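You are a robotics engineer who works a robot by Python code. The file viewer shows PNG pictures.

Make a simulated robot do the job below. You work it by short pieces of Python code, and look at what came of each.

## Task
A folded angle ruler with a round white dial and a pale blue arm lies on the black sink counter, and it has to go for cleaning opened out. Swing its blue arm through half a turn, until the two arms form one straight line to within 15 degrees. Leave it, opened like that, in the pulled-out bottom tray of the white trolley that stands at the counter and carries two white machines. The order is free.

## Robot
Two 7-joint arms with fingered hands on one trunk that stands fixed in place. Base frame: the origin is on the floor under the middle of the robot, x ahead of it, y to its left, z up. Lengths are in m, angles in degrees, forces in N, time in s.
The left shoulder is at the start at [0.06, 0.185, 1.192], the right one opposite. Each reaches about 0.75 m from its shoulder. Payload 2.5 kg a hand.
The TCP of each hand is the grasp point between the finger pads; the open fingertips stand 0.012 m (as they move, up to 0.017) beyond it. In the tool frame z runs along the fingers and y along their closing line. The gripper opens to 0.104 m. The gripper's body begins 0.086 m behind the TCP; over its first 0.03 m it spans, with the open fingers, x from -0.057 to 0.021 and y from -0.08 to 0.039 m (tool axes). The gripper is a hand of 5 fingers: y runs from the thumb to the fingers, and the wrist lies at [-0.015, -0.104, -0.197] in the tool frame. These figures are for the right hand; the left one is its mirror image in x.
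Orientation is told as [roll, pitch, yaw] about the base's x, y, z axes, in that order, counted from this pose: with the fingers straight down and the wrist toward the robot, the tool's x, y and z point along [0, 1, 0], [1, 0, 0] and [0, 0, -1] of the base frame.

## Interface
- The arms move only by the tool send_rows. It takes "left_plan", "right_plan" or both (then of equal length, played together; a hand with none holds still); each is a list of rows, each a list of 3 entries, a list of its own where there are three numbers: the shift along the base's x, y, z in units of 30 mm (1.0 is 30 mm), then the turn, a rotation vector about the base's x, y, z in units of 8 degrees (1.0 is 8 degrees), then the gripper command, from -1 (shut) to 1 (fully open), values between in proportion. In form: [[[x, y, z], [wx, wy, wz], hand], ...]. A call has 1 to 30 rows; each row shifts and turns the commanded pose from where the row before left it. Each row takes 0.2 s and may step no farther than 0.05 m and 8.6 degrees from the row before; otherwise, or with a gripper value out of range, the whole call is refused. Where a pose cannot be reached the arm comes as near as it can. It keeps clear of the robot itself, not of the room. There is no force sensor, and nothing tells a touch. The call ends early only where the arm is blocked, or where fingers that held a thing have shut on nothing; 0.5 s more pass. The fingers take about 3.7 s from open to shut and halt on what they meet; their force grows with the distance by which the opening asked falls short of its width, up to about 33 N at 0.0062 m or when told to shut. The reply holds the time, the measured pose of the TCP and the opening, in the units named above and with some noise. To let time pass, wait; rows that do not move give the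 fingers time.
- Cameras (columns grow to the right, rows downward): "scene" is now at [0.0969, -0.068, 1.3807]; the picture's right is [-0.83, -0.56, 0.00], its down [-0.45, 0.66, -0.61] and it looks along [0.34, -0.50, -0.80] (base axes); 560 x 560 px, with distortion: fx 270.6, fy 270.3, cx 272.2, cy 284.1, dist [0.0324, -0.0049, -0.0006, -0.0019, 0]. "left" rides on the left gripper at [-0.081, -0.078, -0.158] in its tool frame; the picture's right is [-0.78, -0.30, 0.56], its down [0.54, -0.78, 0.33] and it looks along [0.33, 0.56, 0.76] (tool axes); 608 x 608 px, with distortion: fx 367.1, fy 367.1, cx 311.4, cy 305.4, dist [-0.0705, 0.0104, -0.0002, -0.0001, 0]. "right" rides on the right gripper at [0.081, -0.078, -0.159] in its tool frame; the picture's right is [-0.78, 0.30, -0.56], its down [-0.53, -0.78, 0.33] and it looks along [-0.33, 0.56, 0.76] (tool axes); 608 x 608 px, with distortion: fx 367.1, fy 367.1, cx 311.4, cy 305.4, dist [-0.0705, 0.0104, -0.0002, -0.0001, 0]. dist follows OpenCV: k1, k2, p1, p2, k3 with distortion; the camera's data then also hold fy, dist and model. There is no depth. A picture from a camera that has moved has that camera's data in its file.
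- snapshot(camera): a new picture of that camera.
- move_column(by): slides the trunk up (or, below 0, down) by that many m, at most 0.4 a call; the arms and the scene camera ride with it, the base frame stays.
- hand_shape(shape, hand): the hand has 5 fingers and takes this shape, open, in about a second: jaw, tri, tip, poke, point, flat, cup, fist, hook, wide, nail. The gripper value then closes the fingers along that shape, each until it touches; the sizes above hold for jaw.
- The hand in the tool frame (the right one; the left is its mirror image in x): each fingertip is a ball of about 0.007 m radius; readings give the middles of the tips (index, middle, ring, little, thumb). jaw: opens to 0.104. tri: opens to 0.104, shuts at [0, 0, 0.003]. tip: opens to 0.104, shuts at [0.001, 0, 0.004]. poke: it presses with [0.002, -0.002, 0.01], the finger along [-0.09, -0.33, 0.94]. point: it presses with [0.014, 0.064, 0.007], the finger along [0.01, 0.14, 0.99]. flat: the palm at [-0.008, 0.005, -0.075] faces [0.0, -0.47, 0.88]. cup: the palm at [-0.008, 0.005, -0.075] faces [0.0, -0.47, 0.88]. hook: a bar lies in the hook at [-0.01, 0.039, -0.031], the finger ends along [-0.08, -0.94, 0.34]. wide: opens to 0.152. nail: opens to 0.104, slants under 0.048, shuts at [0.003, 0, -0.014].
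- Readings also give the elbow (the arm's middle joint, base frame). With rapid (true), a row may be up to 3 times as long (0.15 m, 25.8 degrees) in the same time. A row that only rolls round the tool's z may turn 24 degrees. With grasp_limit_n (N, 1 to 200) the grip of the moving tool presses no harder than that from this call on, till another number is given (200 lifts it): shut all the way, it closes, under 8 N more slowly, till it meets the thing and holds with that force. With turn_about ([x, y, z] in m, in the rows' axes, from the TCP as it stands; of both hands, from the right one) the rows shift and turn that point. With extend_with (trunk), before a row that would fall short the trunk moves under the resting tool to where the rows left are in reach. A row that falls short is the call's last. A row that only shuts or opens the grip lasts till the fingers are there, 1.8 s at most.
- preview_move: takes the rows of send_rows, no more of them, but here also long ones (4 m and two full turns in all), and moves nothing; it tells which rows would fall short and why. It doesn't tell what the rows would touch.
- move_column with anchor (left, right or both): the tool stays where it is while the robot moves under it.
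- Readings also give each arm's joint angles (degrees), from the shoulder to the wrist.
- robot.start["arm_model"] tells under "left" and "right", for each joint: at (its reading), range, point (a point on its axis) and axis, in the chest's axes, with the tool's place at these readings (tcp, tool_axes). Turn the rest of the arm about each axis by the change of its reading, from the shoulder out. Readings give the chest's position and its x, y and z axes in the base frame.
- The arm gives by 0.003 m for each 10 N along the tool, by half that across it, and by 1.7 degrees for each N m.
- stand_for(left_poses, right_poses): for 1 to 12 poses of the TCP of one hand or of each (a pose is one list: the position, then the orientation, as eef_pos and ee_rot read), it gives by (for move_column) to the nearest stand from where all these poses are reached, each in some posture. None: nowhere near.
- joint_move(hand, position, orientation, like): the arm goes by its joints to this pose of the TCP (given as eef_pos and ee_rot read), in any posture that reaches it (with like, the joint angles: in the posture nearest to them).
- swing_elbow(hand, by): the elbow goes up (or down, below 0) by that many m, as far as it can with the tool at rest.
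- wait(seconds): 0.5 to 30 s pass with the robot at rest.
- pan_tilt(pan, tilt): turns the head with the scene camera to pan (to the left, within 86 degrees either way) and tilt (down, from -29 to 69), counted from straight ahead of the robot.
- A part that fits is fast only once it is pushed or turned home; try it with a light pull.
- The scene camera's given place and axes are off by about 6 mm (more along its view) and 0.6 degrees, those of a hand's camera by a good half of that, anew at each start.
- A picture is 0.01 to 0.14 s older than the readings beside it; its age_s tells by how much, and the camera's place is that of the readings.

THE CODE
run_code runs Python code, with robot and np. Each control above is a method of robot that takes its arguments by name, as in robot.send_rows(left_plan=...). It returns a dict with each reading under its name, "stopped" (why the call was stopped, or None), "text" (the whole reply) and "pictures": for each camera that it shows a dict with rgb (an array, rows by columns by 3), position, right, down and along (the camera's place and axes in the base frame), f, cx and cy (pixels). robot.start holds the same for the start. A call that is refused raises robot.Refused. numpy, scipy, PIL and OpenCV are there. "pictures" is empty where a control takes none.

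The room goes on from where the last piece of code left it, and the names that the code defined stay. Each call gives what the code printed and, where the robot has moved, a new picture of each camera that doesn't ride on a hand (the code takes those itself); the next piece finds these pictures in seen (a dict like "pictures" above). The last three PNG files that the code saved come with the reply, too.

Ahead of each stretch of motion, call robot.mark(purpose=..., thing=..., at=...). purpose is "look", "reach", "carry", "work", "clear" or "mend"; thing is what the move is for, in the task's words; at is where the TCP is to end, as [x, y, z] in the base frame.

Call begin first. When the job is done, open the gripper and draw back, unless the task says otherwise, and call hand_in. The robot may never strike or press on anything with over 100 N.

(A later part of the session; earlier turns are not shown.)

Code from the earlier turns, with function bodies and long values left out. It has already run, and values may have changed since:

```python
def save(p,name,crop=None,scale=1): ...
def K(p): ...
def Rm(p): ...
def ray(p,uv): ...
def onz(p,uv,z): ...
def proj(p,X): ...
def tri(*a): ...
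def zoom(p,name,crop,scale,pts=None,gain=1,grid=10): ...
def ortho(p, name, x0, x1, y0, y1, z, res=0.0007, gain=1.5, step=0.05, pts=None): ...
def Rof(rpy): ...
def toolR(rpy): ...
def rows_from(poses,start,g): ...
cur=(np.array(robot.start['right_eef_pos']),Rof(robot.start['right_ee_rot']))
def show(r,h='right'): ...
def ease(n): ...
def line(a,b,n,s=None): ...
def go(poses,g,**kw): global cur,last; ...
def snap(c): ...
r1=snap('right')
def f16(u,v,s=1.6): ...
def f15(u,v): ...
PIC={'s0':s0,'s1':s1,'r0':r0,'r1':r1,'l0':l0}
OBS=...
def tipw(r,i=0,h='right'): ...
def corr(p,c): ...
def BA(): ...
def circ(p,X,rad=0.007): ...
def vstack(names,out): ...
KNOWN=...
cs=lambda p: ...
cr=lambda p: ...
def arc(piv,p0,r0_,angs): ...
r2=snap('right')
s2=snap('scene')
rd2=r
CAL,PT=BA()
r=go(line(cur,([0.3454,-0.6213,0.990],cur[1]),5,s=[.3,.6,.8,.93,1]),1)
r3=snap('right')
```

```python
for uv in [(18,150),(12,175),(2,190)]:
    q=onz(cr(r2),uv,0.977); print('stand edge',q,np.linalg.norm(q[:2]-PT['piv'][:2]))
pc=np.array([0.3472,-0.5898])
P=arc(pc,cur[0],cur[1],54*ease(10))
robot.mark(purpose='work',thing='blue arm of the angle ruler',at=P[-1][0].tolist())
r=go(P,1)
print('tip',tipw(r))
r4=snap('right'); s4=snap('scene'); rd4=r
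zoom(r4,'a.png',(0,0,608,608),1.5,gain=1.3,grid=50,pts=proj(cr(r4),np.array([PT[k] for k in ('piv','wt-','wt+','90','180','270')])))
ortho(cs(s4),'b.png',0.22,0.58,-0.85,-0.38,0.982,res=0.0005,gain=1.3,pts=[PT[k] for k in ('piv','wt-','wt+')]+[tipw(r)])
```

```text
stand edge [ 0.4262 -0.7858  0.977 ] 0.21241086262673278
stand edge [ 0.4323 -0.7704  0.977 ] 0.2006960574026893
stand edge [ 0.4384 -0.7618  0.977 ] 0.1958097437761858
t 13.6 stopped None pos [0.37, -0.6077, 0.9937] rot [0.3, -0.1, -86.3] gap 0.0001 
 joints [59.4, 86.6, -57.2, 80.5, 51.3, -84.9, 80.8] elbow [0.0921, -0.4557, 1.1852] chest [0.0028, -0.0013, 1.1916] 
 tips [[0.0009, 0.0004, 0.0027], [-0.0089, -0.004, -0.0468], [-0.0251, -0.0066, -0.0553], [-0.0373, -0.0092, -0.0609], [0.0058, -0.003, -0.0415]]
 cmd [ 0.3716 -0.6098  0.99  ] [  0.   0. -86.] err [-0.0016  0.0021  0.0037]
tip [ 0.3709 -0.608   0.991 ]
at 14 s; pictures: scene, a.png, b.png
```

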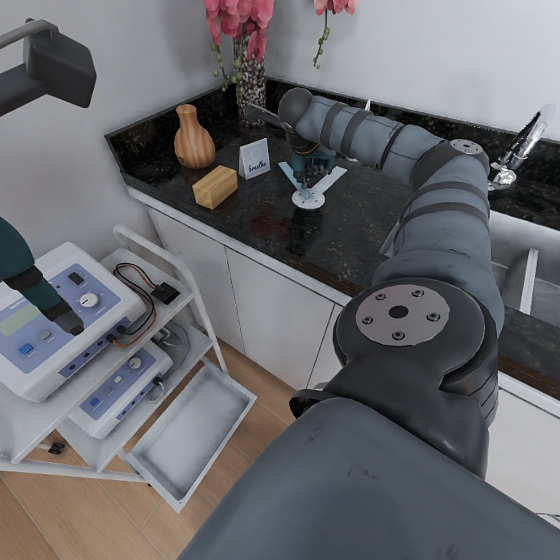

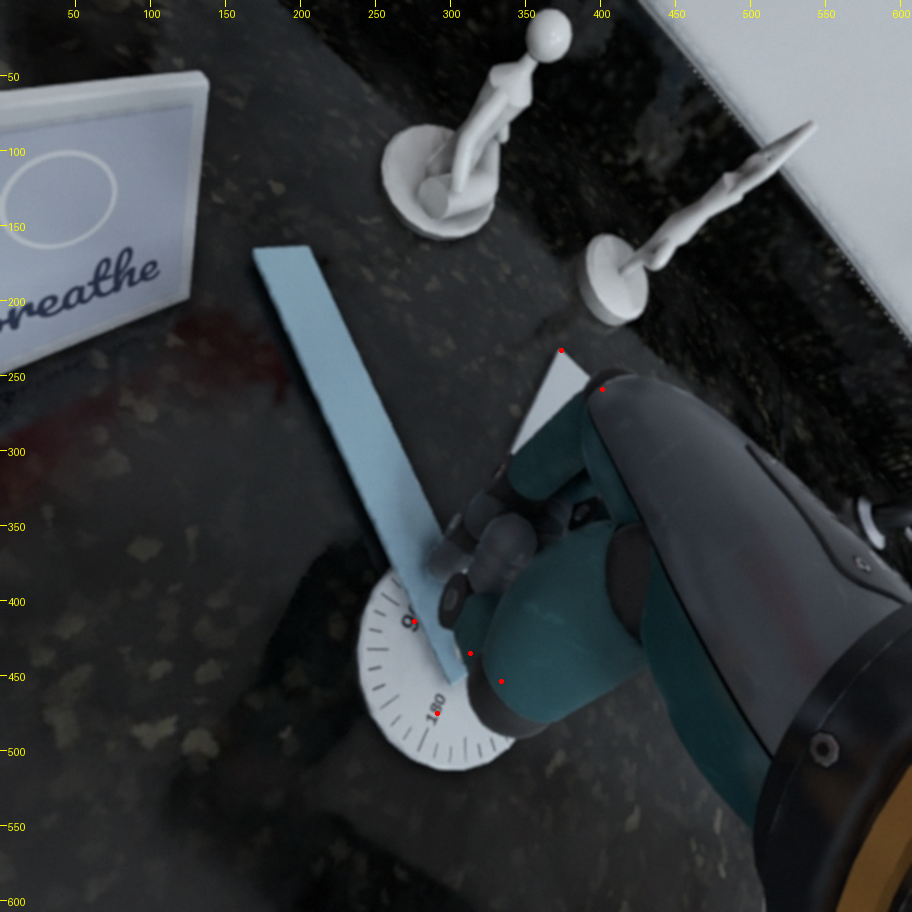

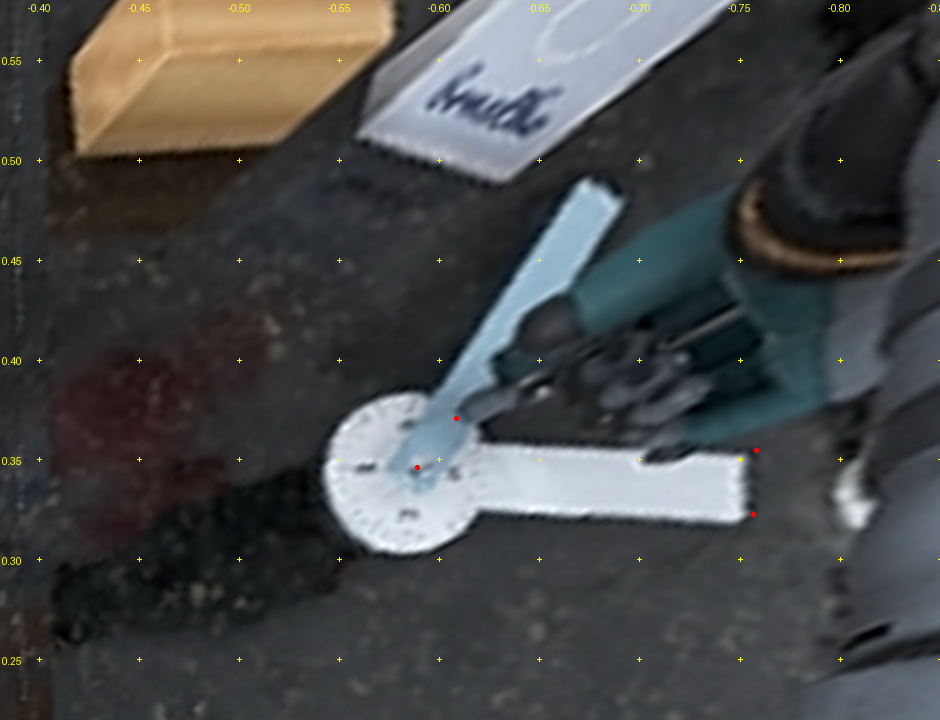

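```python
tgt=cur[0]+np.array([-0.79*0.032,0.613*0.032,0.001])
robot.mark(purpose='work',thing='angle ruler',at=tgt.tolist())
r=go(line(cur,(tgt,cur[1]),6),1)
print('tip',tipw(r))
r5=snap('right'); s5=snap('scene'); rd5=r
ortho(cr(r5),'a.png',0.26,0.54,-0.80,-0.50,0.9843,res=0.0003,gain=1.4,step=0.02,pts=[PT[k] for k in ('piv','wt-','wt+')]+[tipw(r)])
ortho(cs(s5),'b.png',0.22,0.58,-0.85,-0.38,0.982,res=0.0005,gain=1.3,pts=[PT[k] for k in ('piv','wt-','wt+')]+[tipw(r)])
```

```text
t 15.3 stopped None pos [0.3465, -0.5905, 0.9964] rot [0.4, -0.2, -86.3] gap 0.0001 
 joints [57.0, 93.7, -58.8, 91.4, 54.7, -84.9, 87.1] elbow [0.0662, -0.4572, 1.2014] chest [0.0028, -0.0015, 1.1916] 
 tips [[0.0013, 0.0048, 0.0044], [-0.0089, -0.004, -0.0468], [-0.0251, -0.0066, -0.0553], [-0.0373, -0.0092, -0.0609], [0.0058, -0.003, -0.0415]]
 cmd [ 0.3463 -0.5902  0.991 ] [  0.   0. -86.] err [ 0.0002 -0.0003  0.0054]
tip [ 0.3481 -0.5952  0.992 ]
at 15 s; pictures: scene, a.png, b.png
```

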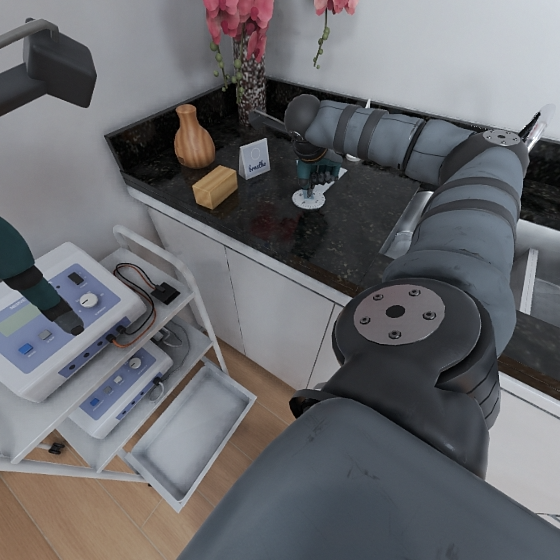

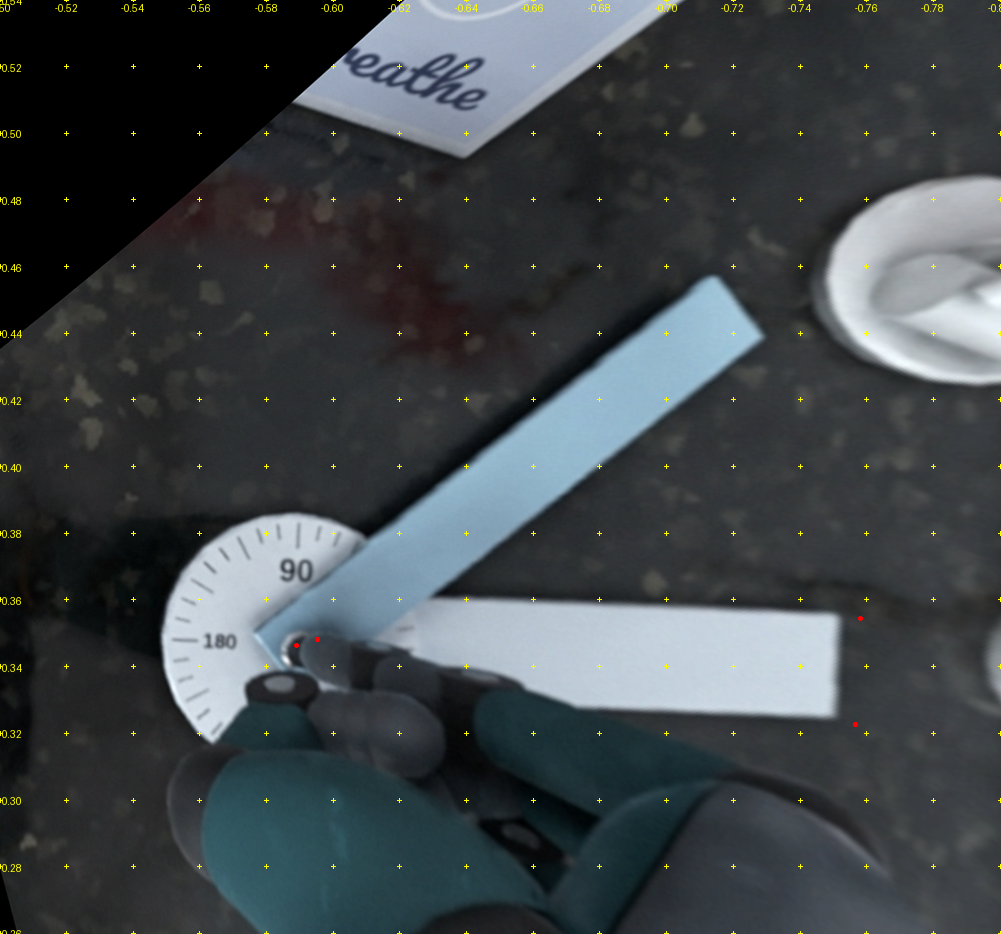

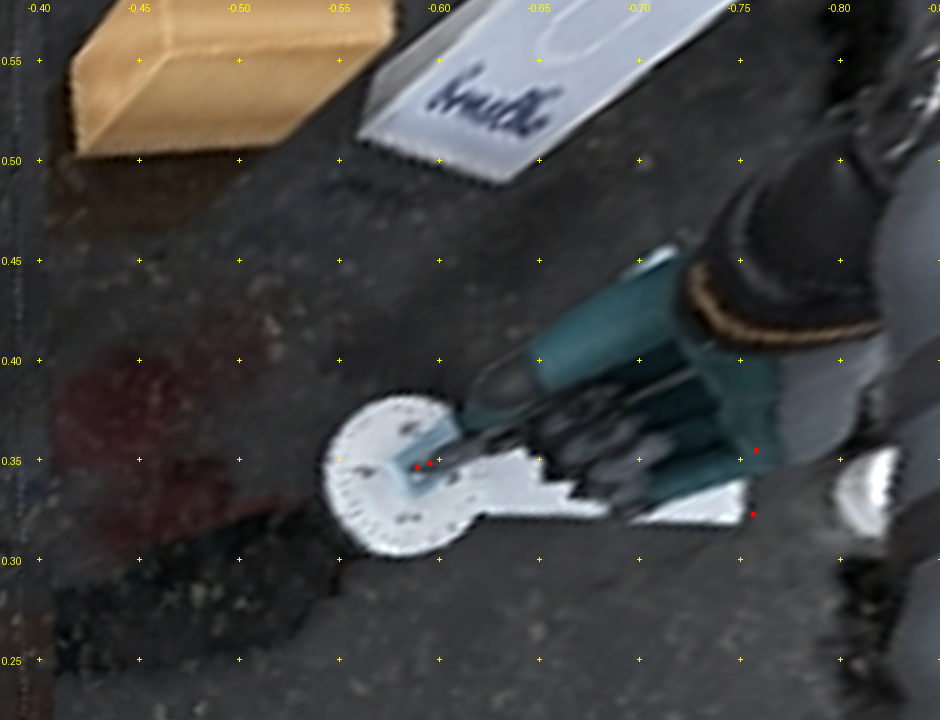

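```python
from scipy.ndimage import gaussian_filter,map_coordinates
def patch(p,x0,x1,y0,y1,z,res=0.0005):
    X,Y=np.meshgrid(np.arange(x0,x1,res),np.arange(y0,y1,res),indexing='ij')
    uv=proj(p,np.stack([X.ravel(),Y.ravel(),np.full(X.size,z)],1))
    g=p['rgb'].astype(float).mean(2)
    a=map_coordinates(g,[uv[:,1],uv[:,0]],order=1).reshape(X.shape)
    a=gaussian_filter(a,1.2)-gaussian_filter(a,8); return (a-a.mean())/a.std()
def sweep(pa,pb,box,zs):
    c=[(patch(pa,*box,z)*patch(pb,*box,z)).mean() for z in zs]; i=int(np.argmax(c)); return round(zs[i],4),round(c[i],2)
zs=np.arange(0.970,0.984,0.0005)
for nm,(a,b,box) in {'1-2':(r1,r2,(0.24,0.29,-0.72,-0.665)),'1-5':(r1,r5,(0.40,0.45,-0.59,-0.53)),'2-5':(r2,r5,(0.362,0.40,-0.76,-0.715)),'2-4':(r2,r4,(0.365,0.41,-0.76,-0.70)),'1-2b':(r1,r2,(0.39,0.43,-0.60,-0.54)),'2-5b':(r2,r5,(0.39,0.43,-0.61,-0.54))}.items():
    print(nm,sweep(cr(a),cr(b),box,zs))
```

```text
1-2 (np.float64(0.9765), np.float64(0.48))
1-5 (np.float64(0.9755), np.float64(0.81))
2-5 (np.float64(0.9765), np.float64(0.76))
2-4 (np.float64(0.977), np.float64(0.63))
1-2b (np.float64(0.976), np.float64(0.29))
2-5b (np.float64(0.979), np.float64(0.35))
at 15 s; pictures: none, as the robot has not moved
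```

```python
robot.mark(purpose='mend',thing='angle ruler',at=[0.358,-0.587,0.986])
Rc=cur[1]
W=[(0.3463,-0.5902,0.999),(0.352,-0.5895,1.005),(0.368,-0.588,1.007),(0.386,-0.587,1.004),(0.396,-0.587,0.997),(0.398,-0.587,0.990),(0.396,-0.587,0.9863),(0.391,-0.587,0.9861),(0.385,-0.587,0.9861),(0.378,-0.587,0.9861),(0.371,-0.587,0.9861),(0.364,-0.587,0.9861),(0.360,-0.587,0.9861),(0.358,-0.587,0.9861)]
r=go([(np.array(w),Rc) for w in W],1)
print('tip',tipw(r))
r6=snap('right'); s6=snap('scene'); rd6=r
ortho(cr(r6),'a.png',0.26,0.54,-0.80,-0.50,0.9843,res=0.0003,gain=1.4,step=0.02,pts=[tipw(r)])
ortho(cs(s6),'b.png',0.22,0.58,-0.85,-0.38,0.980,res=0.0005,gain=1.3,pts=[PT[k] for k in ('piv','wt-','wt+')]+[tipw(r)])
```

```text
t 18.6 stopped None pos [0.3573, -0.5852, 0.9852] rot [0.0, -0.1, -85.8] gap 0.0001 
 joints [54.7, 90.9, -56.6, 90.1, 53.3, -85.4, 87.2] elbow [0.0754, -0.4528, 1.1958] chest [0.004, -0.0043, 1.1924] 
 tips [[0.0031, 0.0019, 0.0028], [-0.0089, -0.004, -0.0468], [-0.0251, -0.0066, -0.0553], [-0.0373, -0.0092, -0.0609], [0.0058, -0.003, -0.0415]]
 cmd [ 0.358  -0.587   0.9861] [  0.   0. -86.] err [-0.0007  0.0018 -0.0009]
tip [ 0.3605 -0.5869  0.9824]
at 19 s; pictures: scene, a.png, b.png
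```

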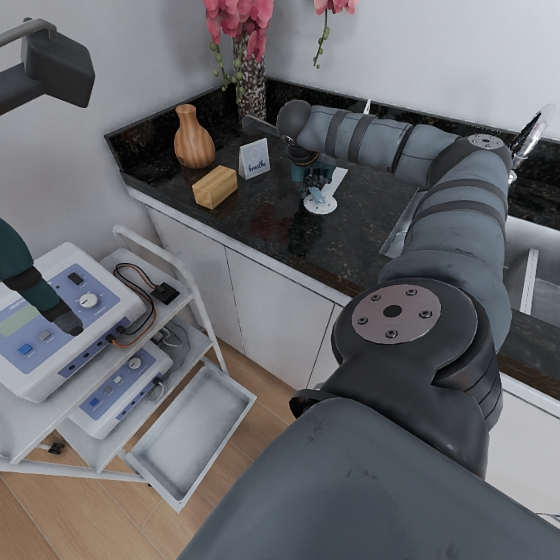

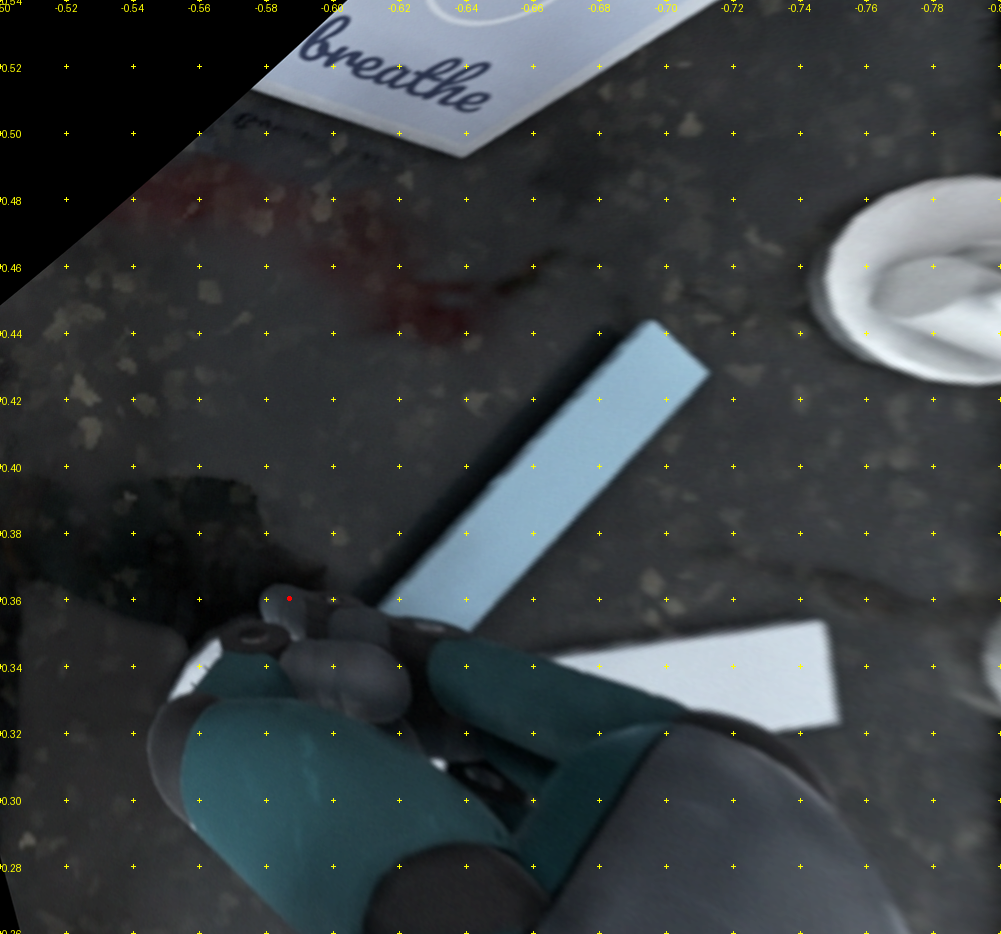

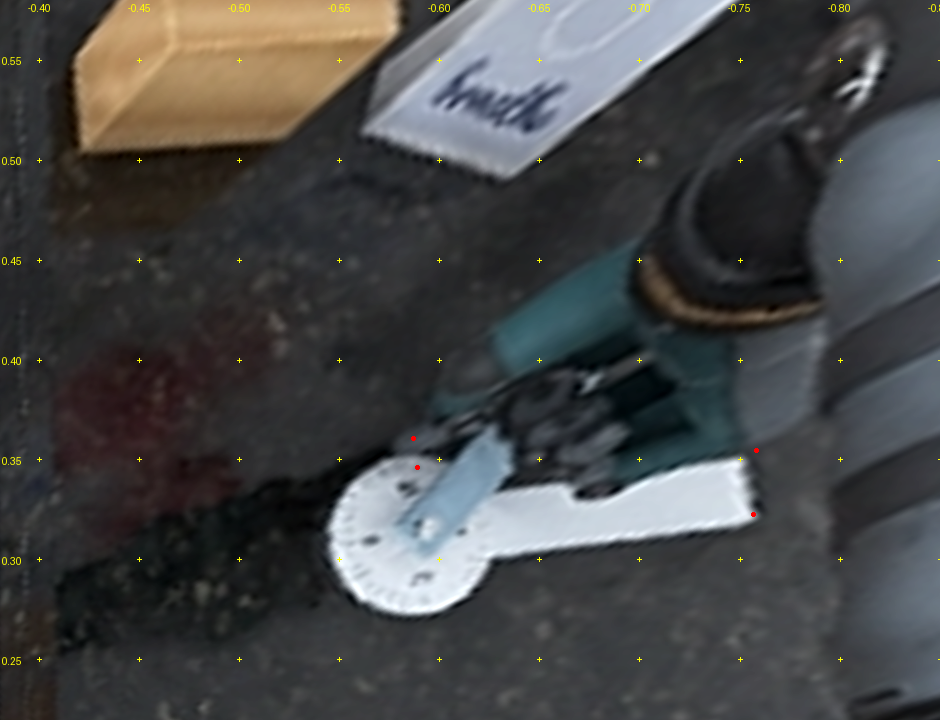

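```python
piv=np.array([0.3135,-0.590]); pc=piv+[0.0009,-0.0014]
W=[((0.360,-0.587,0.992),-87),((0.359,-0.589,1.001),-90),((0.351,-0.600,1.005),-94),((0.342,-0.611,1.004),-98),((0.338,-0.615,0.999),-100),((0.338,-0.615,0.994),-100),((0.338,-0.615,0.9912),-100),((0.338,-0.615,0.991),-100)]
P=[(np.array(w),Rof([0,0,y])) for w,y in W]
P+=arc(pc,P[-1][0],P[-1][1],138*ease(22))
print(robot.preview_move(right_plan=rows_from(P,cur,1))['text'])
print(max(np.linalg.norm(x[1])*8 for x in rows_from(P,cur,1)))
robot.mark(purpose='work',thing='blue arm of the angle ruler',at=P[-1][0].tolist())
r=go(P,1)
print('tip',tipw(r))
r7=snap('right'); s7=snap('scene'); rd7=r
ortho(cr(r7),'a.png',0.22,0.46,-0.78,-0.38,0.9843,res=0.0004,gain=1.4,step=0.02,pts=[tipw(r)])
ortho(cs(s7),'b.png',0.22,0.58,-0.85,-0.38,0.980,res=0.0005,gain=1.3,pts=[tipw(r)])
```

```text
every row is in reach
right fingertips at the last pose, as now bent (base frame): [[0.31, -0.553, 0.988], [0.313, -0.565, 1.038], [0.321, -0.58, 1.046], [0.326, -0.591, 1.052], [0.305, -0.553, 1.032]]
8.294515401953426
t 25.0 stopped None pos [0.3116, -0.5563, 0.9948] rot [-0.4, -0.5, 38.1] gap 0.0001 
 joints [73.4, 97.3, -77.4, 58.8, 130.6, -79.7, -80.8] elbow [0.0451, -0.4563, 1.1996] chest [0.0029, -0.0036, 1.1927] 
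 tips [[0.0018, 0.0018, 0.0033], [-0.0089, -0.004, -0.0468], [-0.0251, -0.0066, -0.0553], [-0.0373, -0.0092, -0.0609], [0.0058, -0.003, -0.0415]]
 cmd [ 0.3127 -0.5581  0.991 ] [ 0.  0. 38.] err [-0.0011  0.0018  0.0038]
tip [ 0.3119 -0.5538  0.9915]
at 25 s; pictures: scene, a.png, b.png
```

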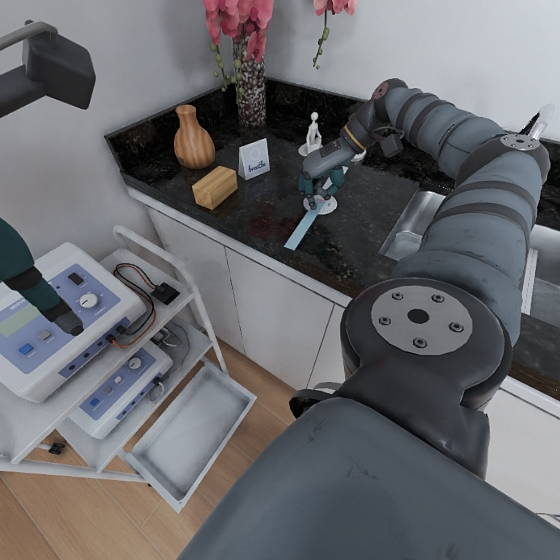

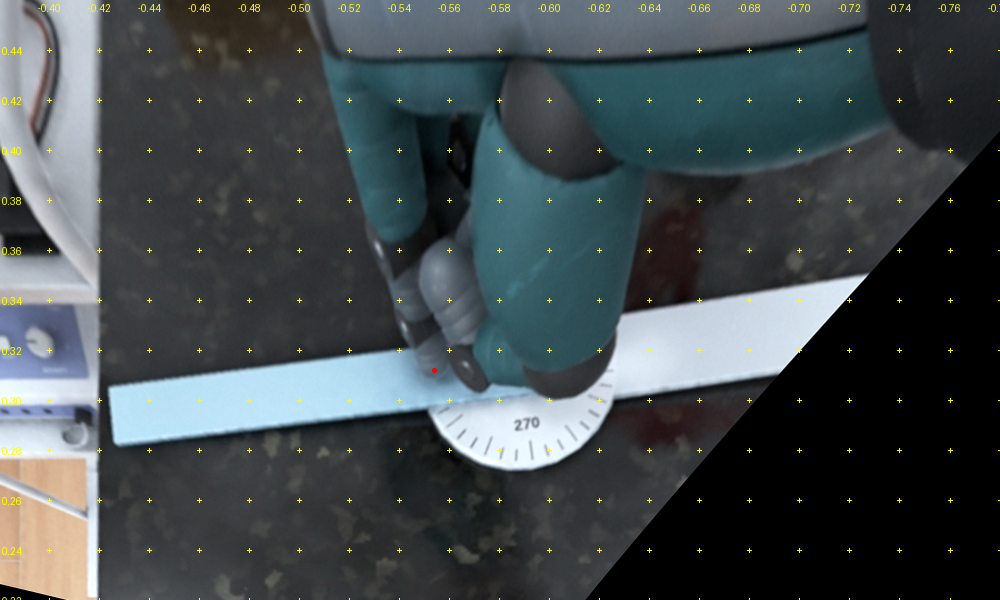

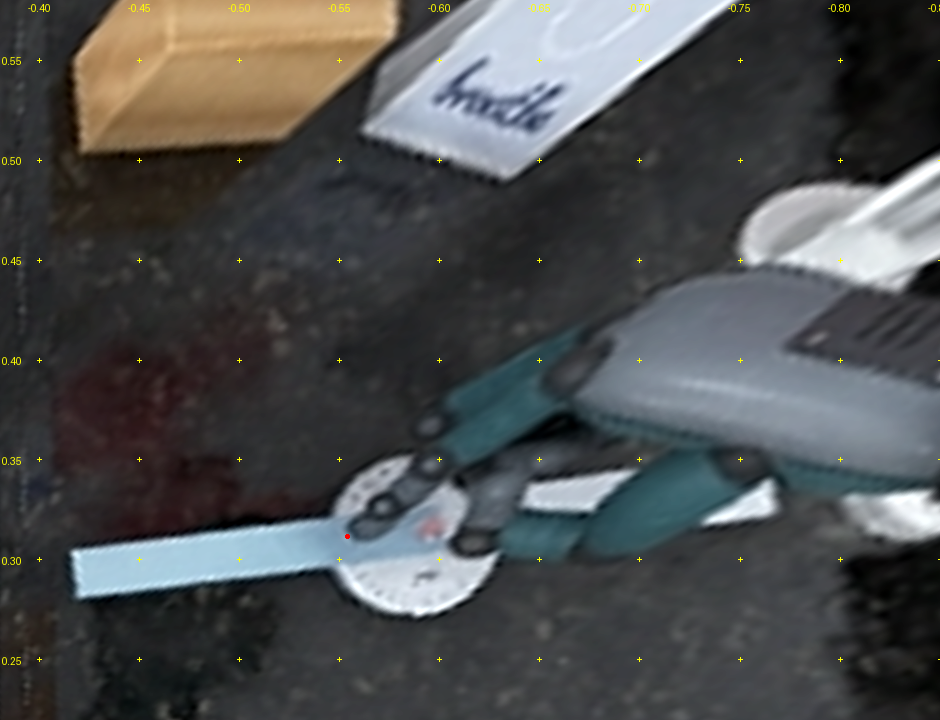

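```python
robot.mark(purpose='reach',thing='opened angle ruler',at=[0.3135,-0.590,0.985])
W=[((0.3127,-0.5581,0.997),38),((0.3127,-0.559,1.006),36),((0.313,-0.565,1.015),30),((0.313,-0.574,1.020),22),((0.3135,-0.583,1.022),14),((0.314,-0.589,1.022),9),((0.314,-0.591,1.022),7.3)]
r=go([(np.array(w),Rof([0,0,y])) for w,y in W],1)
r=robot.hand_shape(shape='nail',hand='right'); show(r)
r8=snap('right'); s8=snap('scene'); rd8=r
G=lambda w:2*w/0.104-1
r=go(line(cur,([0.314,-0.591,1.003],cur[1]),10),np.linspace(G(0.09),G(0.034),7).tolist()+[G(0.034)]*3)
r9=snap('right'); s9=snap('scene'); rd9=r
print(tipw(r,0),tipw(r,4))
ortho(cr(r8),'a.png',0.24,0.40,-0.78,-0.40,0.9843,res=0.00035,gain=1.3,step=0.02)
zoom(r9,'b.png',(200,290,400,490),5,gain=1.4)
zoom(s9,'c.png',(275,140,365,230),10,gain=1.3)
```

```text
t 26.8 stopped None pos [0.3116, -0.5902, 1.0222] rot [0.2, 0.0, 7.6] gap 0.0001 
 joints [71.7, 105.5, -73.1, 69.2, 121.8, -64.8, -48.9] elbow [0.0115, -0.4494, 1.2123] chest [0.0028, -0.003, 1.1928] 
 tips [[0.0016, 0.0005, 0.0026], [-0.0089, -0.004, -0.0468], [-0.0251, -0.0066, -0.0553], [-0.0373, -0.0092, -0.0609], [0.0058, -0.003, -0.0415]]
 cmd [ 0.314 -0.591  1.022] [0.  0.  7.3] err [-0.0024  0.0008  0.0002]
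t 27.7 stopped None pos [0.3119, -0.5898, 1.0224] rot [0.1, 0.0, 7.7] gap 0.0918 
 joints [71.7, 105.5, -73.1, 69.3, 121.8, -64.7, -49.0] elbow [0.0115, -0.4494, 1.2123] chest [0.0028, -0.003, 1.1928] 
 tips [[0.0006, 0.0563, 0.0014], [-0.0089, -0.004, -0.0468], [-0.0251, -0.0066, -0.0553], [-0.0373, -0.0092, -0.0609], [0.0001, -0.0569, 0.0015]]
t 30.3 stopped None pos [0.3115, -0.588, 1.002] rot [0.1, 0.0, 7.7] gap 0.0345 
 joints [71.6, 105.3, -77.2, 69.5, 124.2, -61.2, -51.1] elbow [0.0118, -0.4498, 1.2108] chest [0.0029, -0.003, 1.1928] 
 tips [[0.0023, 0.024, -0.0146], [-0.0089, -0.004, -0.0468], [-0.0251, -0.0066, -0.0553], [-0.0364, -0.0081, -0.0622], [0.0013, -0.0229, -0.0149]]
 cmd [ 0.314 -0.591  1.003] [0.  0.  7.3] err [-0.0025  0.003  -0.001 ]
[ 0.335  -0.5825  1.0166] [ 0.2886 -0.5898  1.0169]
at 30 s; pictures: scene, a.png, b.png, c.png
```

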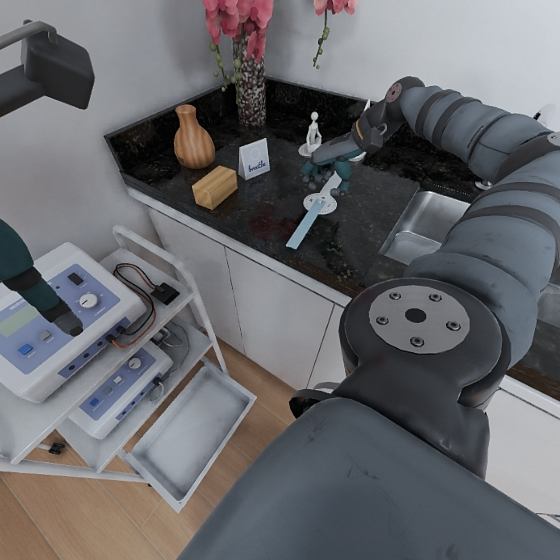

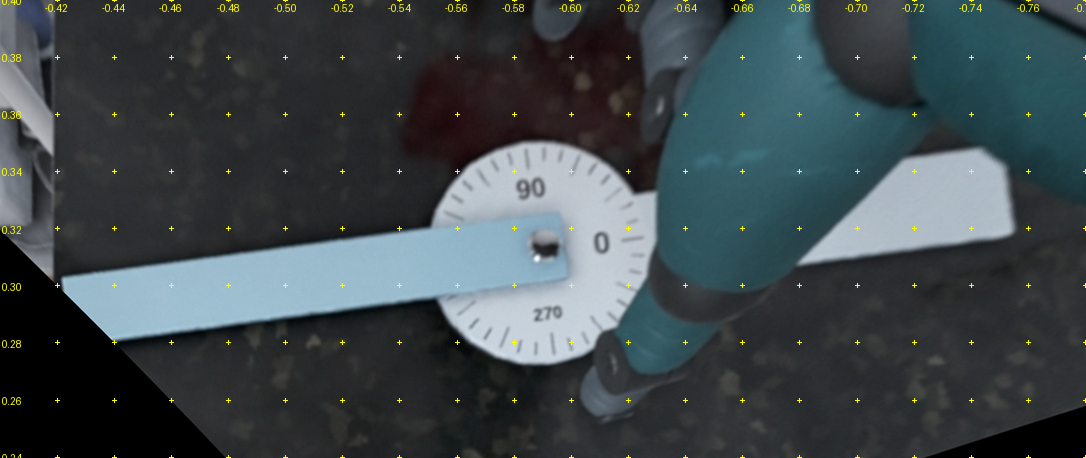

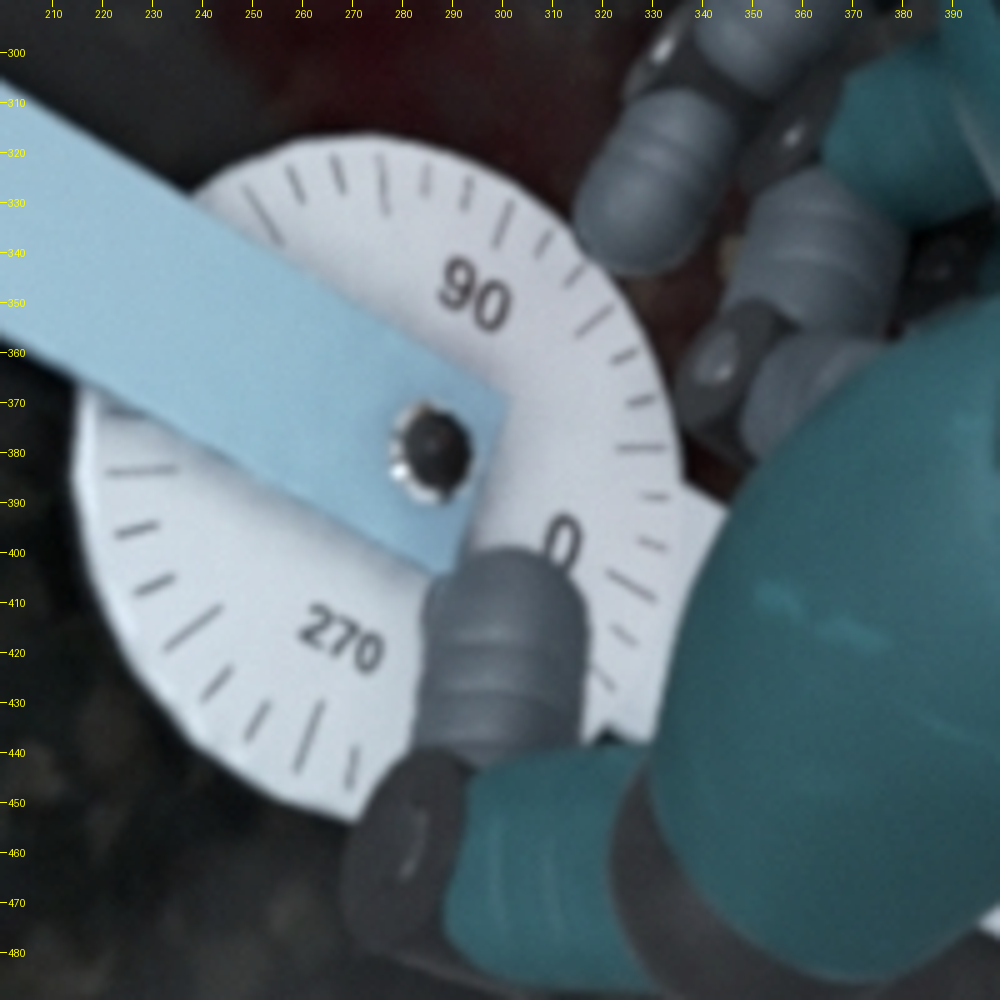

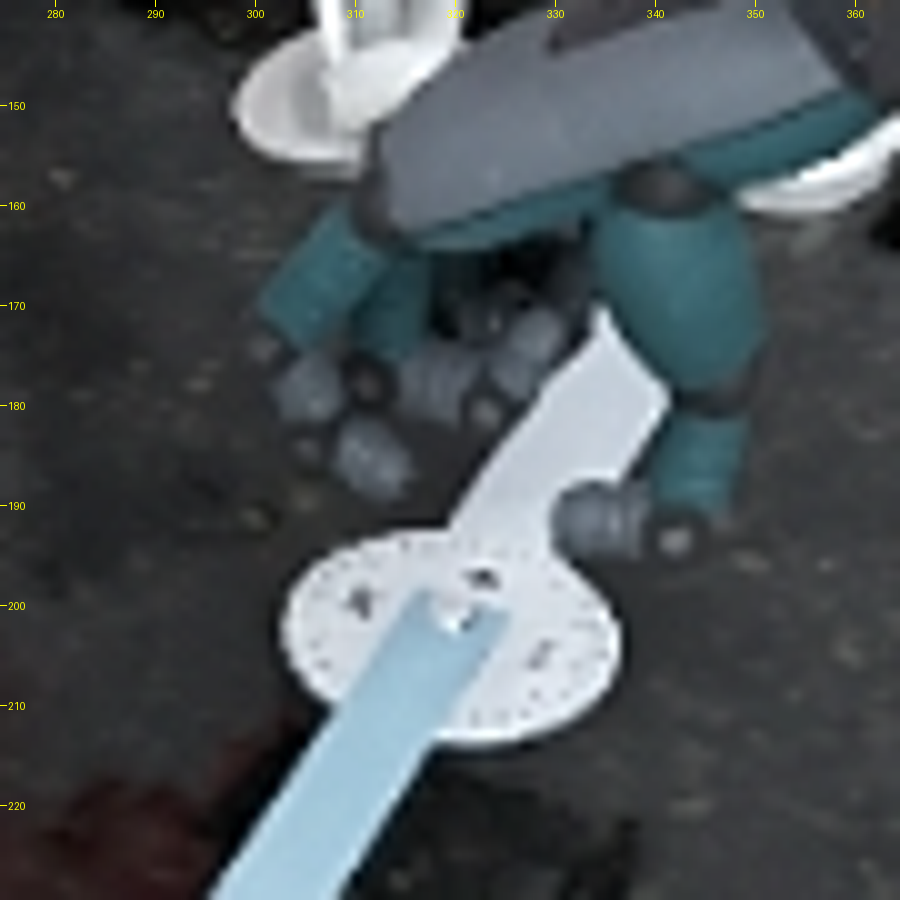

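```python
robot.mark(purpose='reach',thing='opened angle ruler',at=[0.3155,-0.591,0.9742])
r=go(line(cur,([0.3155,-0.591,0.9742],cur[1]),5,s=[.25,.55,.8,.94,1]),G(0.034))
r10=snap('right'); s10=snap('scene'); rd10=r
print(tipw(r,0),tipw(r,4))
zoom(r8,'a.png',(220,440,320,540),8,gain=1.8)
zoom(r10,'b.png',(220,290,420,490),5,gain=1.4)
zoom(s10,'c.png',(285,160,365,230),11,gain=1.3)
```

```text
t 31.7 stopped None pos [0.3141, -0.5894, 0.9732] rot [0.1, 0.0, 7.7] gap 0.034 
 joints [71.3, 104.4, -83.0, 69.1, 128.0, -56.3, -54.5] elbow [0.0171, -0.4504, 1.2112] chest [0.0028, -0.003, 1.1928] 
 tips [[0.0021, 0.0239, -0.013], [-0.0089, -0.004, -0.0468], [-0.0251, -0.0066, -0.0553], [-0.0364, -0.0081, -0.0622], [0.0006, -0.0245, -0.0155]]
 cmd [ 0.3155 -0.591   0.9742] [0.  0.  7.3] err [-0.0014  0.0016 -0.001 ]
[ 0.3375 -0.5841  0.9862] [ 0.2897 -0.5921  0.9887]
at 32 s; pictures: scene, a.png, b.png, c.png
```

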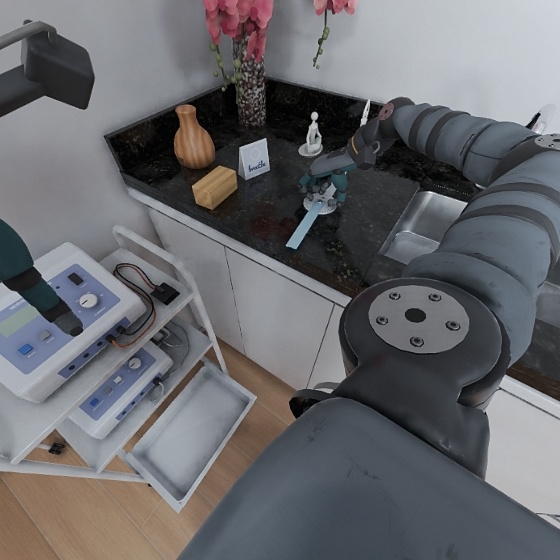

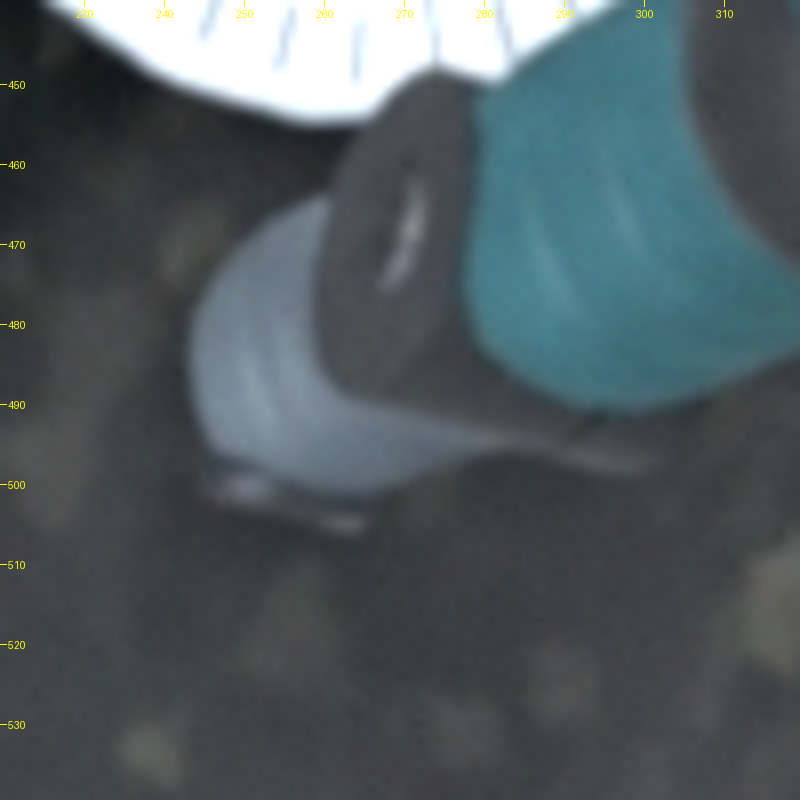

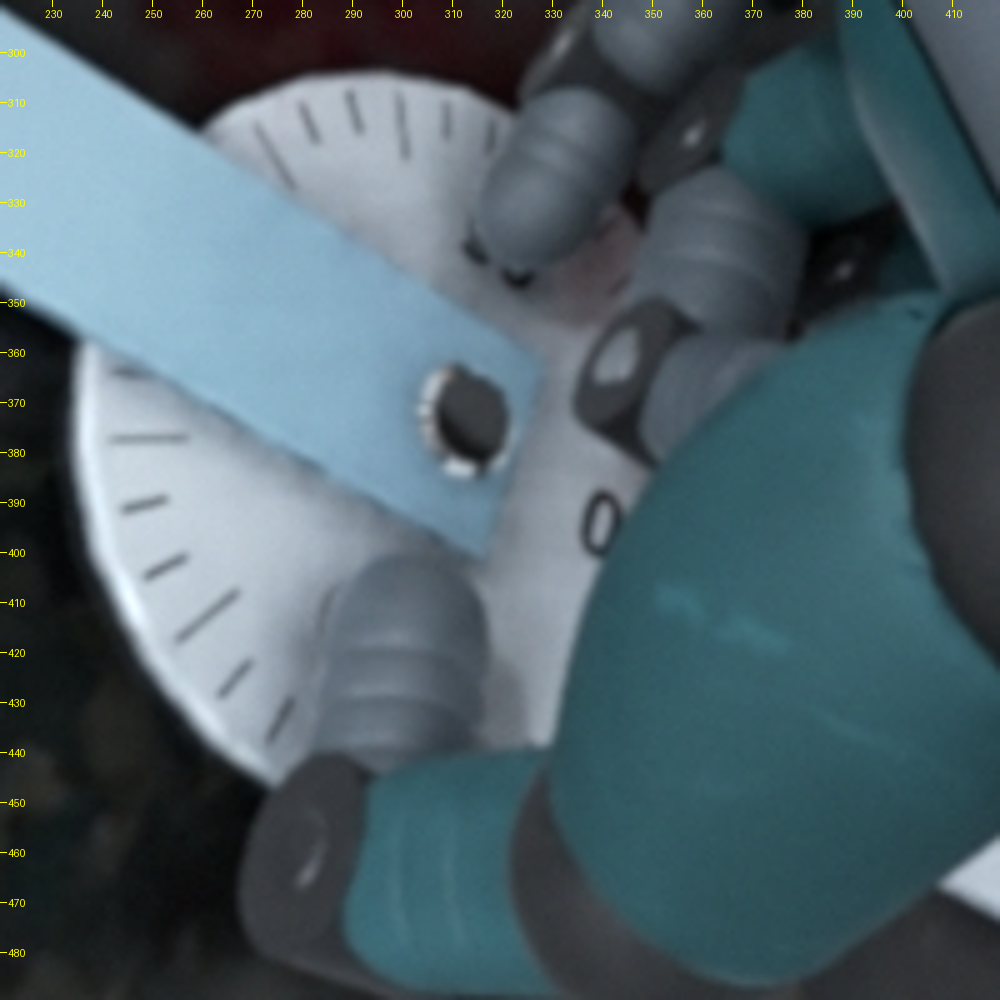

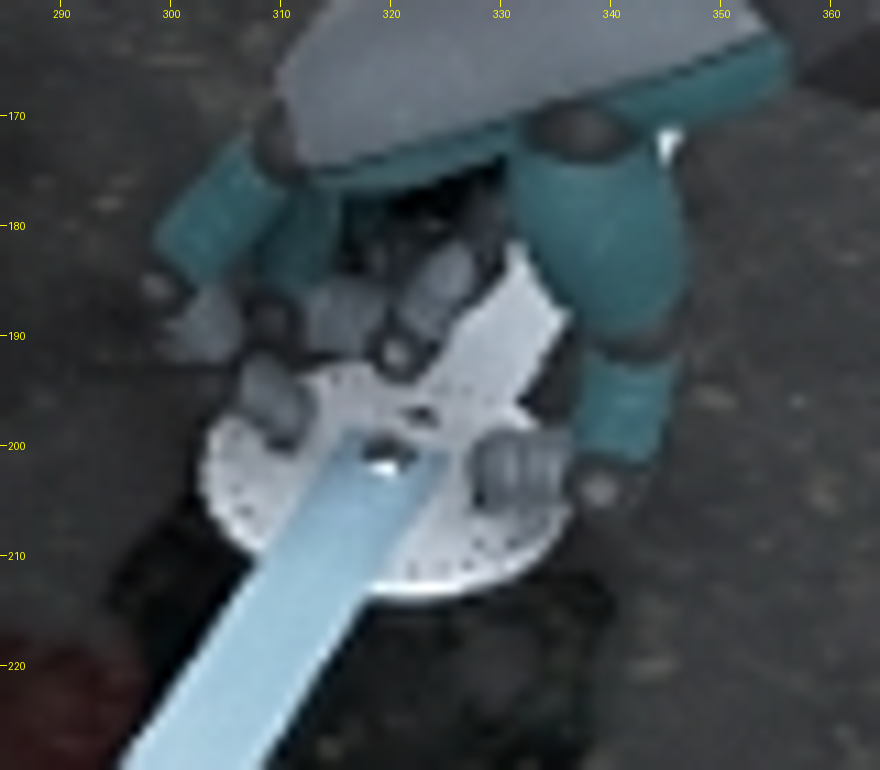

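```python
p=cur[0]+[0,0,-0.0012]
r=go([(p,cur[1])]*3,[G(0.034),-1,-1],grasp_limit_n=5)
r11=snap('right'); s11=snap('scene'); rd11=r
print(tipw(r,0),tipw(r,4))
zoom(r11,'b.png',(220,290,420,490),5,gain=1.4)
zoom(s11,'c.png',(285,160,365,230),11,gain=1.3)
```

```text
t 33.5 stopped None pos [0.3124, -0.5891, 0.974] rot [0.1, 0.0, 7.7] gap 0.0187 
 joints [71.4, 104.3, -83.4, 69.1, 128.2, -56.0, -54.7] elbow [0.0152, -0.4498, 1.2092] chest [0.0026, -0.0029, 1.1928] 
 tips [[0.003, 0.0152, -0.013], [-0.0091, -0.0038, -0.0533], [-0.0247, -0.0068, -0.0617], [-0.0366, -0.0082, -0.0673], [0.0026, -0.0189, -0.0145]]
 cmd [ 0.3155 -0.591   0.973 ] [0.  0.  7.3] err [-0.0031  0.0019  0.001 ]
[ 0.3271 -0.5841  0.987 ] [ 0.2933 -0.5891  0.9885]
at 33 s; pictures: scene, b.png, c.png
```

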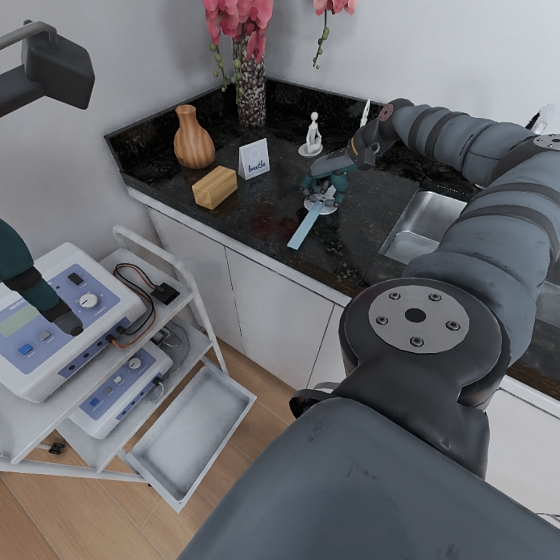

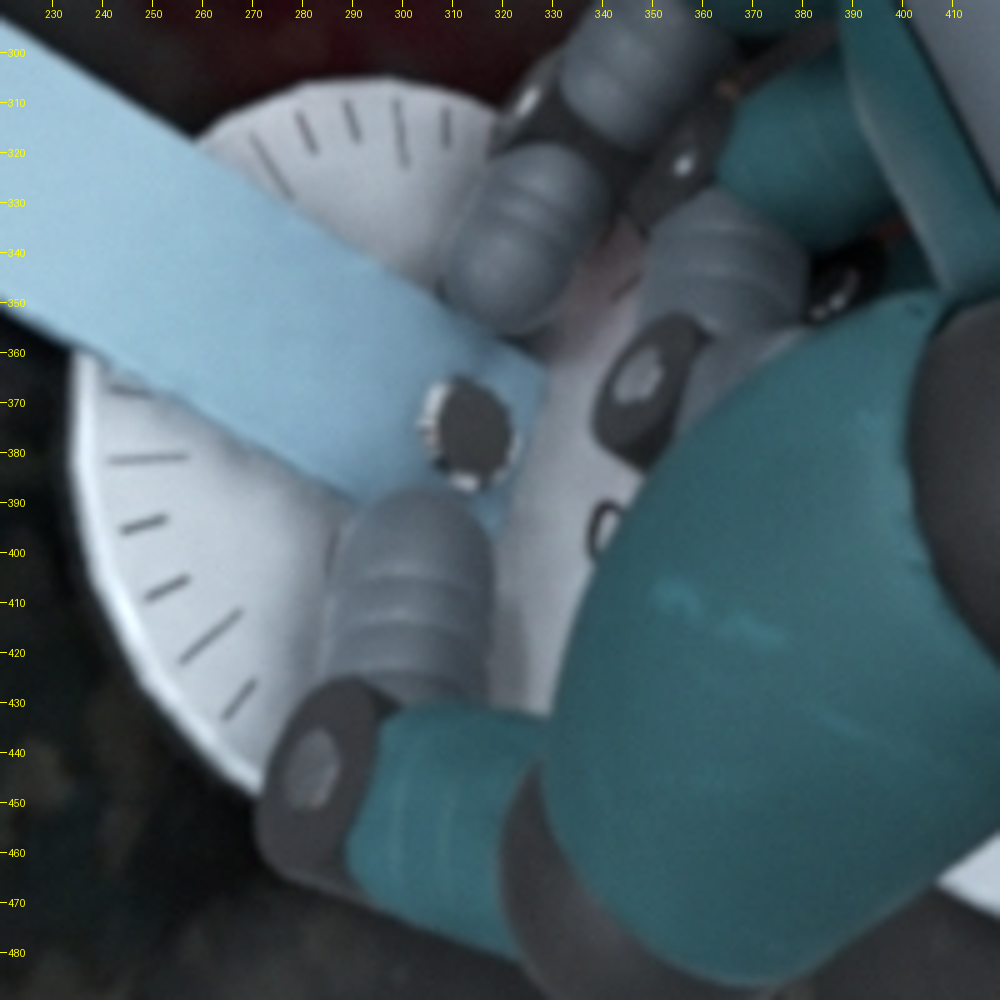

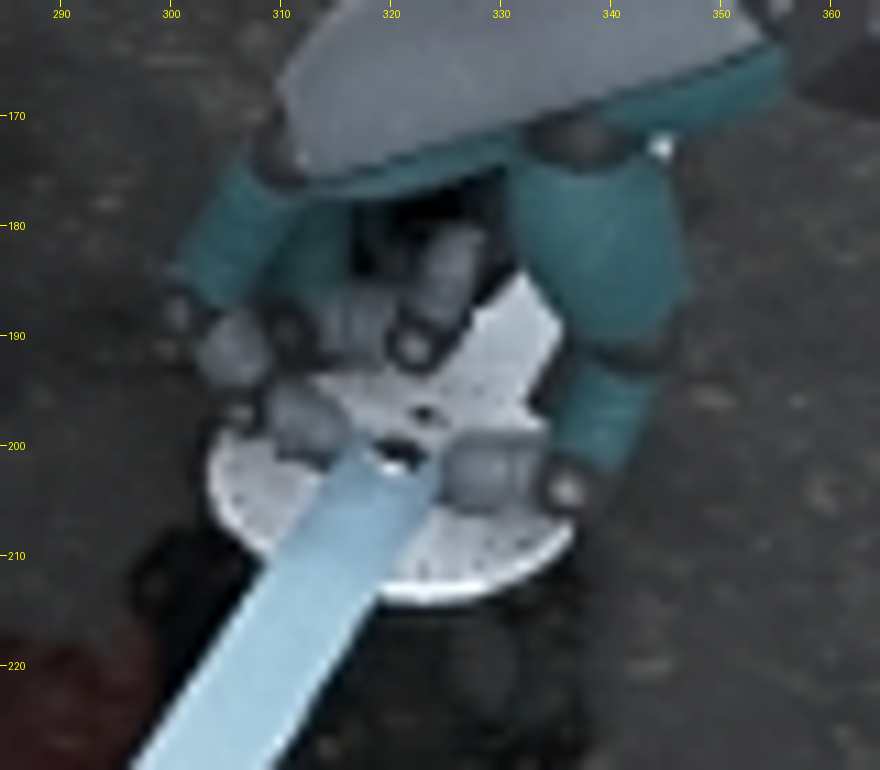

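```python
robot.mark(purpose='carry',thing='opened angle ruler',at=[0.43,-0.07,0.16])
r=go([(cur[0]+[0,0,d],cur[1]) for d in (0.005,0.012,0.018)],-1)
r12=snap('right'); s12=snap('scene'); rd12=r
print(tipw(r,0),tipw(r,4))
zoom(r12,'a.png',(0,0,608,608),1.5,gain=1.4,grid=50)
zoom(r12,'b.png',(220,290,420,490),5,gain=1.4)
zoom(s12,'c.png',(270,140,380,260),8,gain=1.3)
```

```text
t 34.5 stopped None pos [0.3137, -0.589, 0.9921] rot [0.1, 0.0, 7.7] gap 0.0184 
 joints [71.3, 104.9, -79.4, 69.5, 125.6, -59.1, -52.3] elbow [0.0126, -0.4482, 1.2114] chest [0.0029, -0.003, 1.1928] 
 tips [[0.003, 0.0152, -0.013], [-0.0091, -0.0033, -0.0574], [-0.0244, -0.0055, -0.063], [-0.0368, -0.0062, -0.0694], [0.0035, -0.0186, -0.0143]]
 cmd [ 0.3155 -0.591   0.991 ] [0.  0.  7.3] err [-0.0018  0.002   0.0011]
[ 0.3284 -0.584   1.0051] [ 0.2948 -0.588   1.0064]
at 35 s; pictures: scene, a.png, b.png, c.png
```

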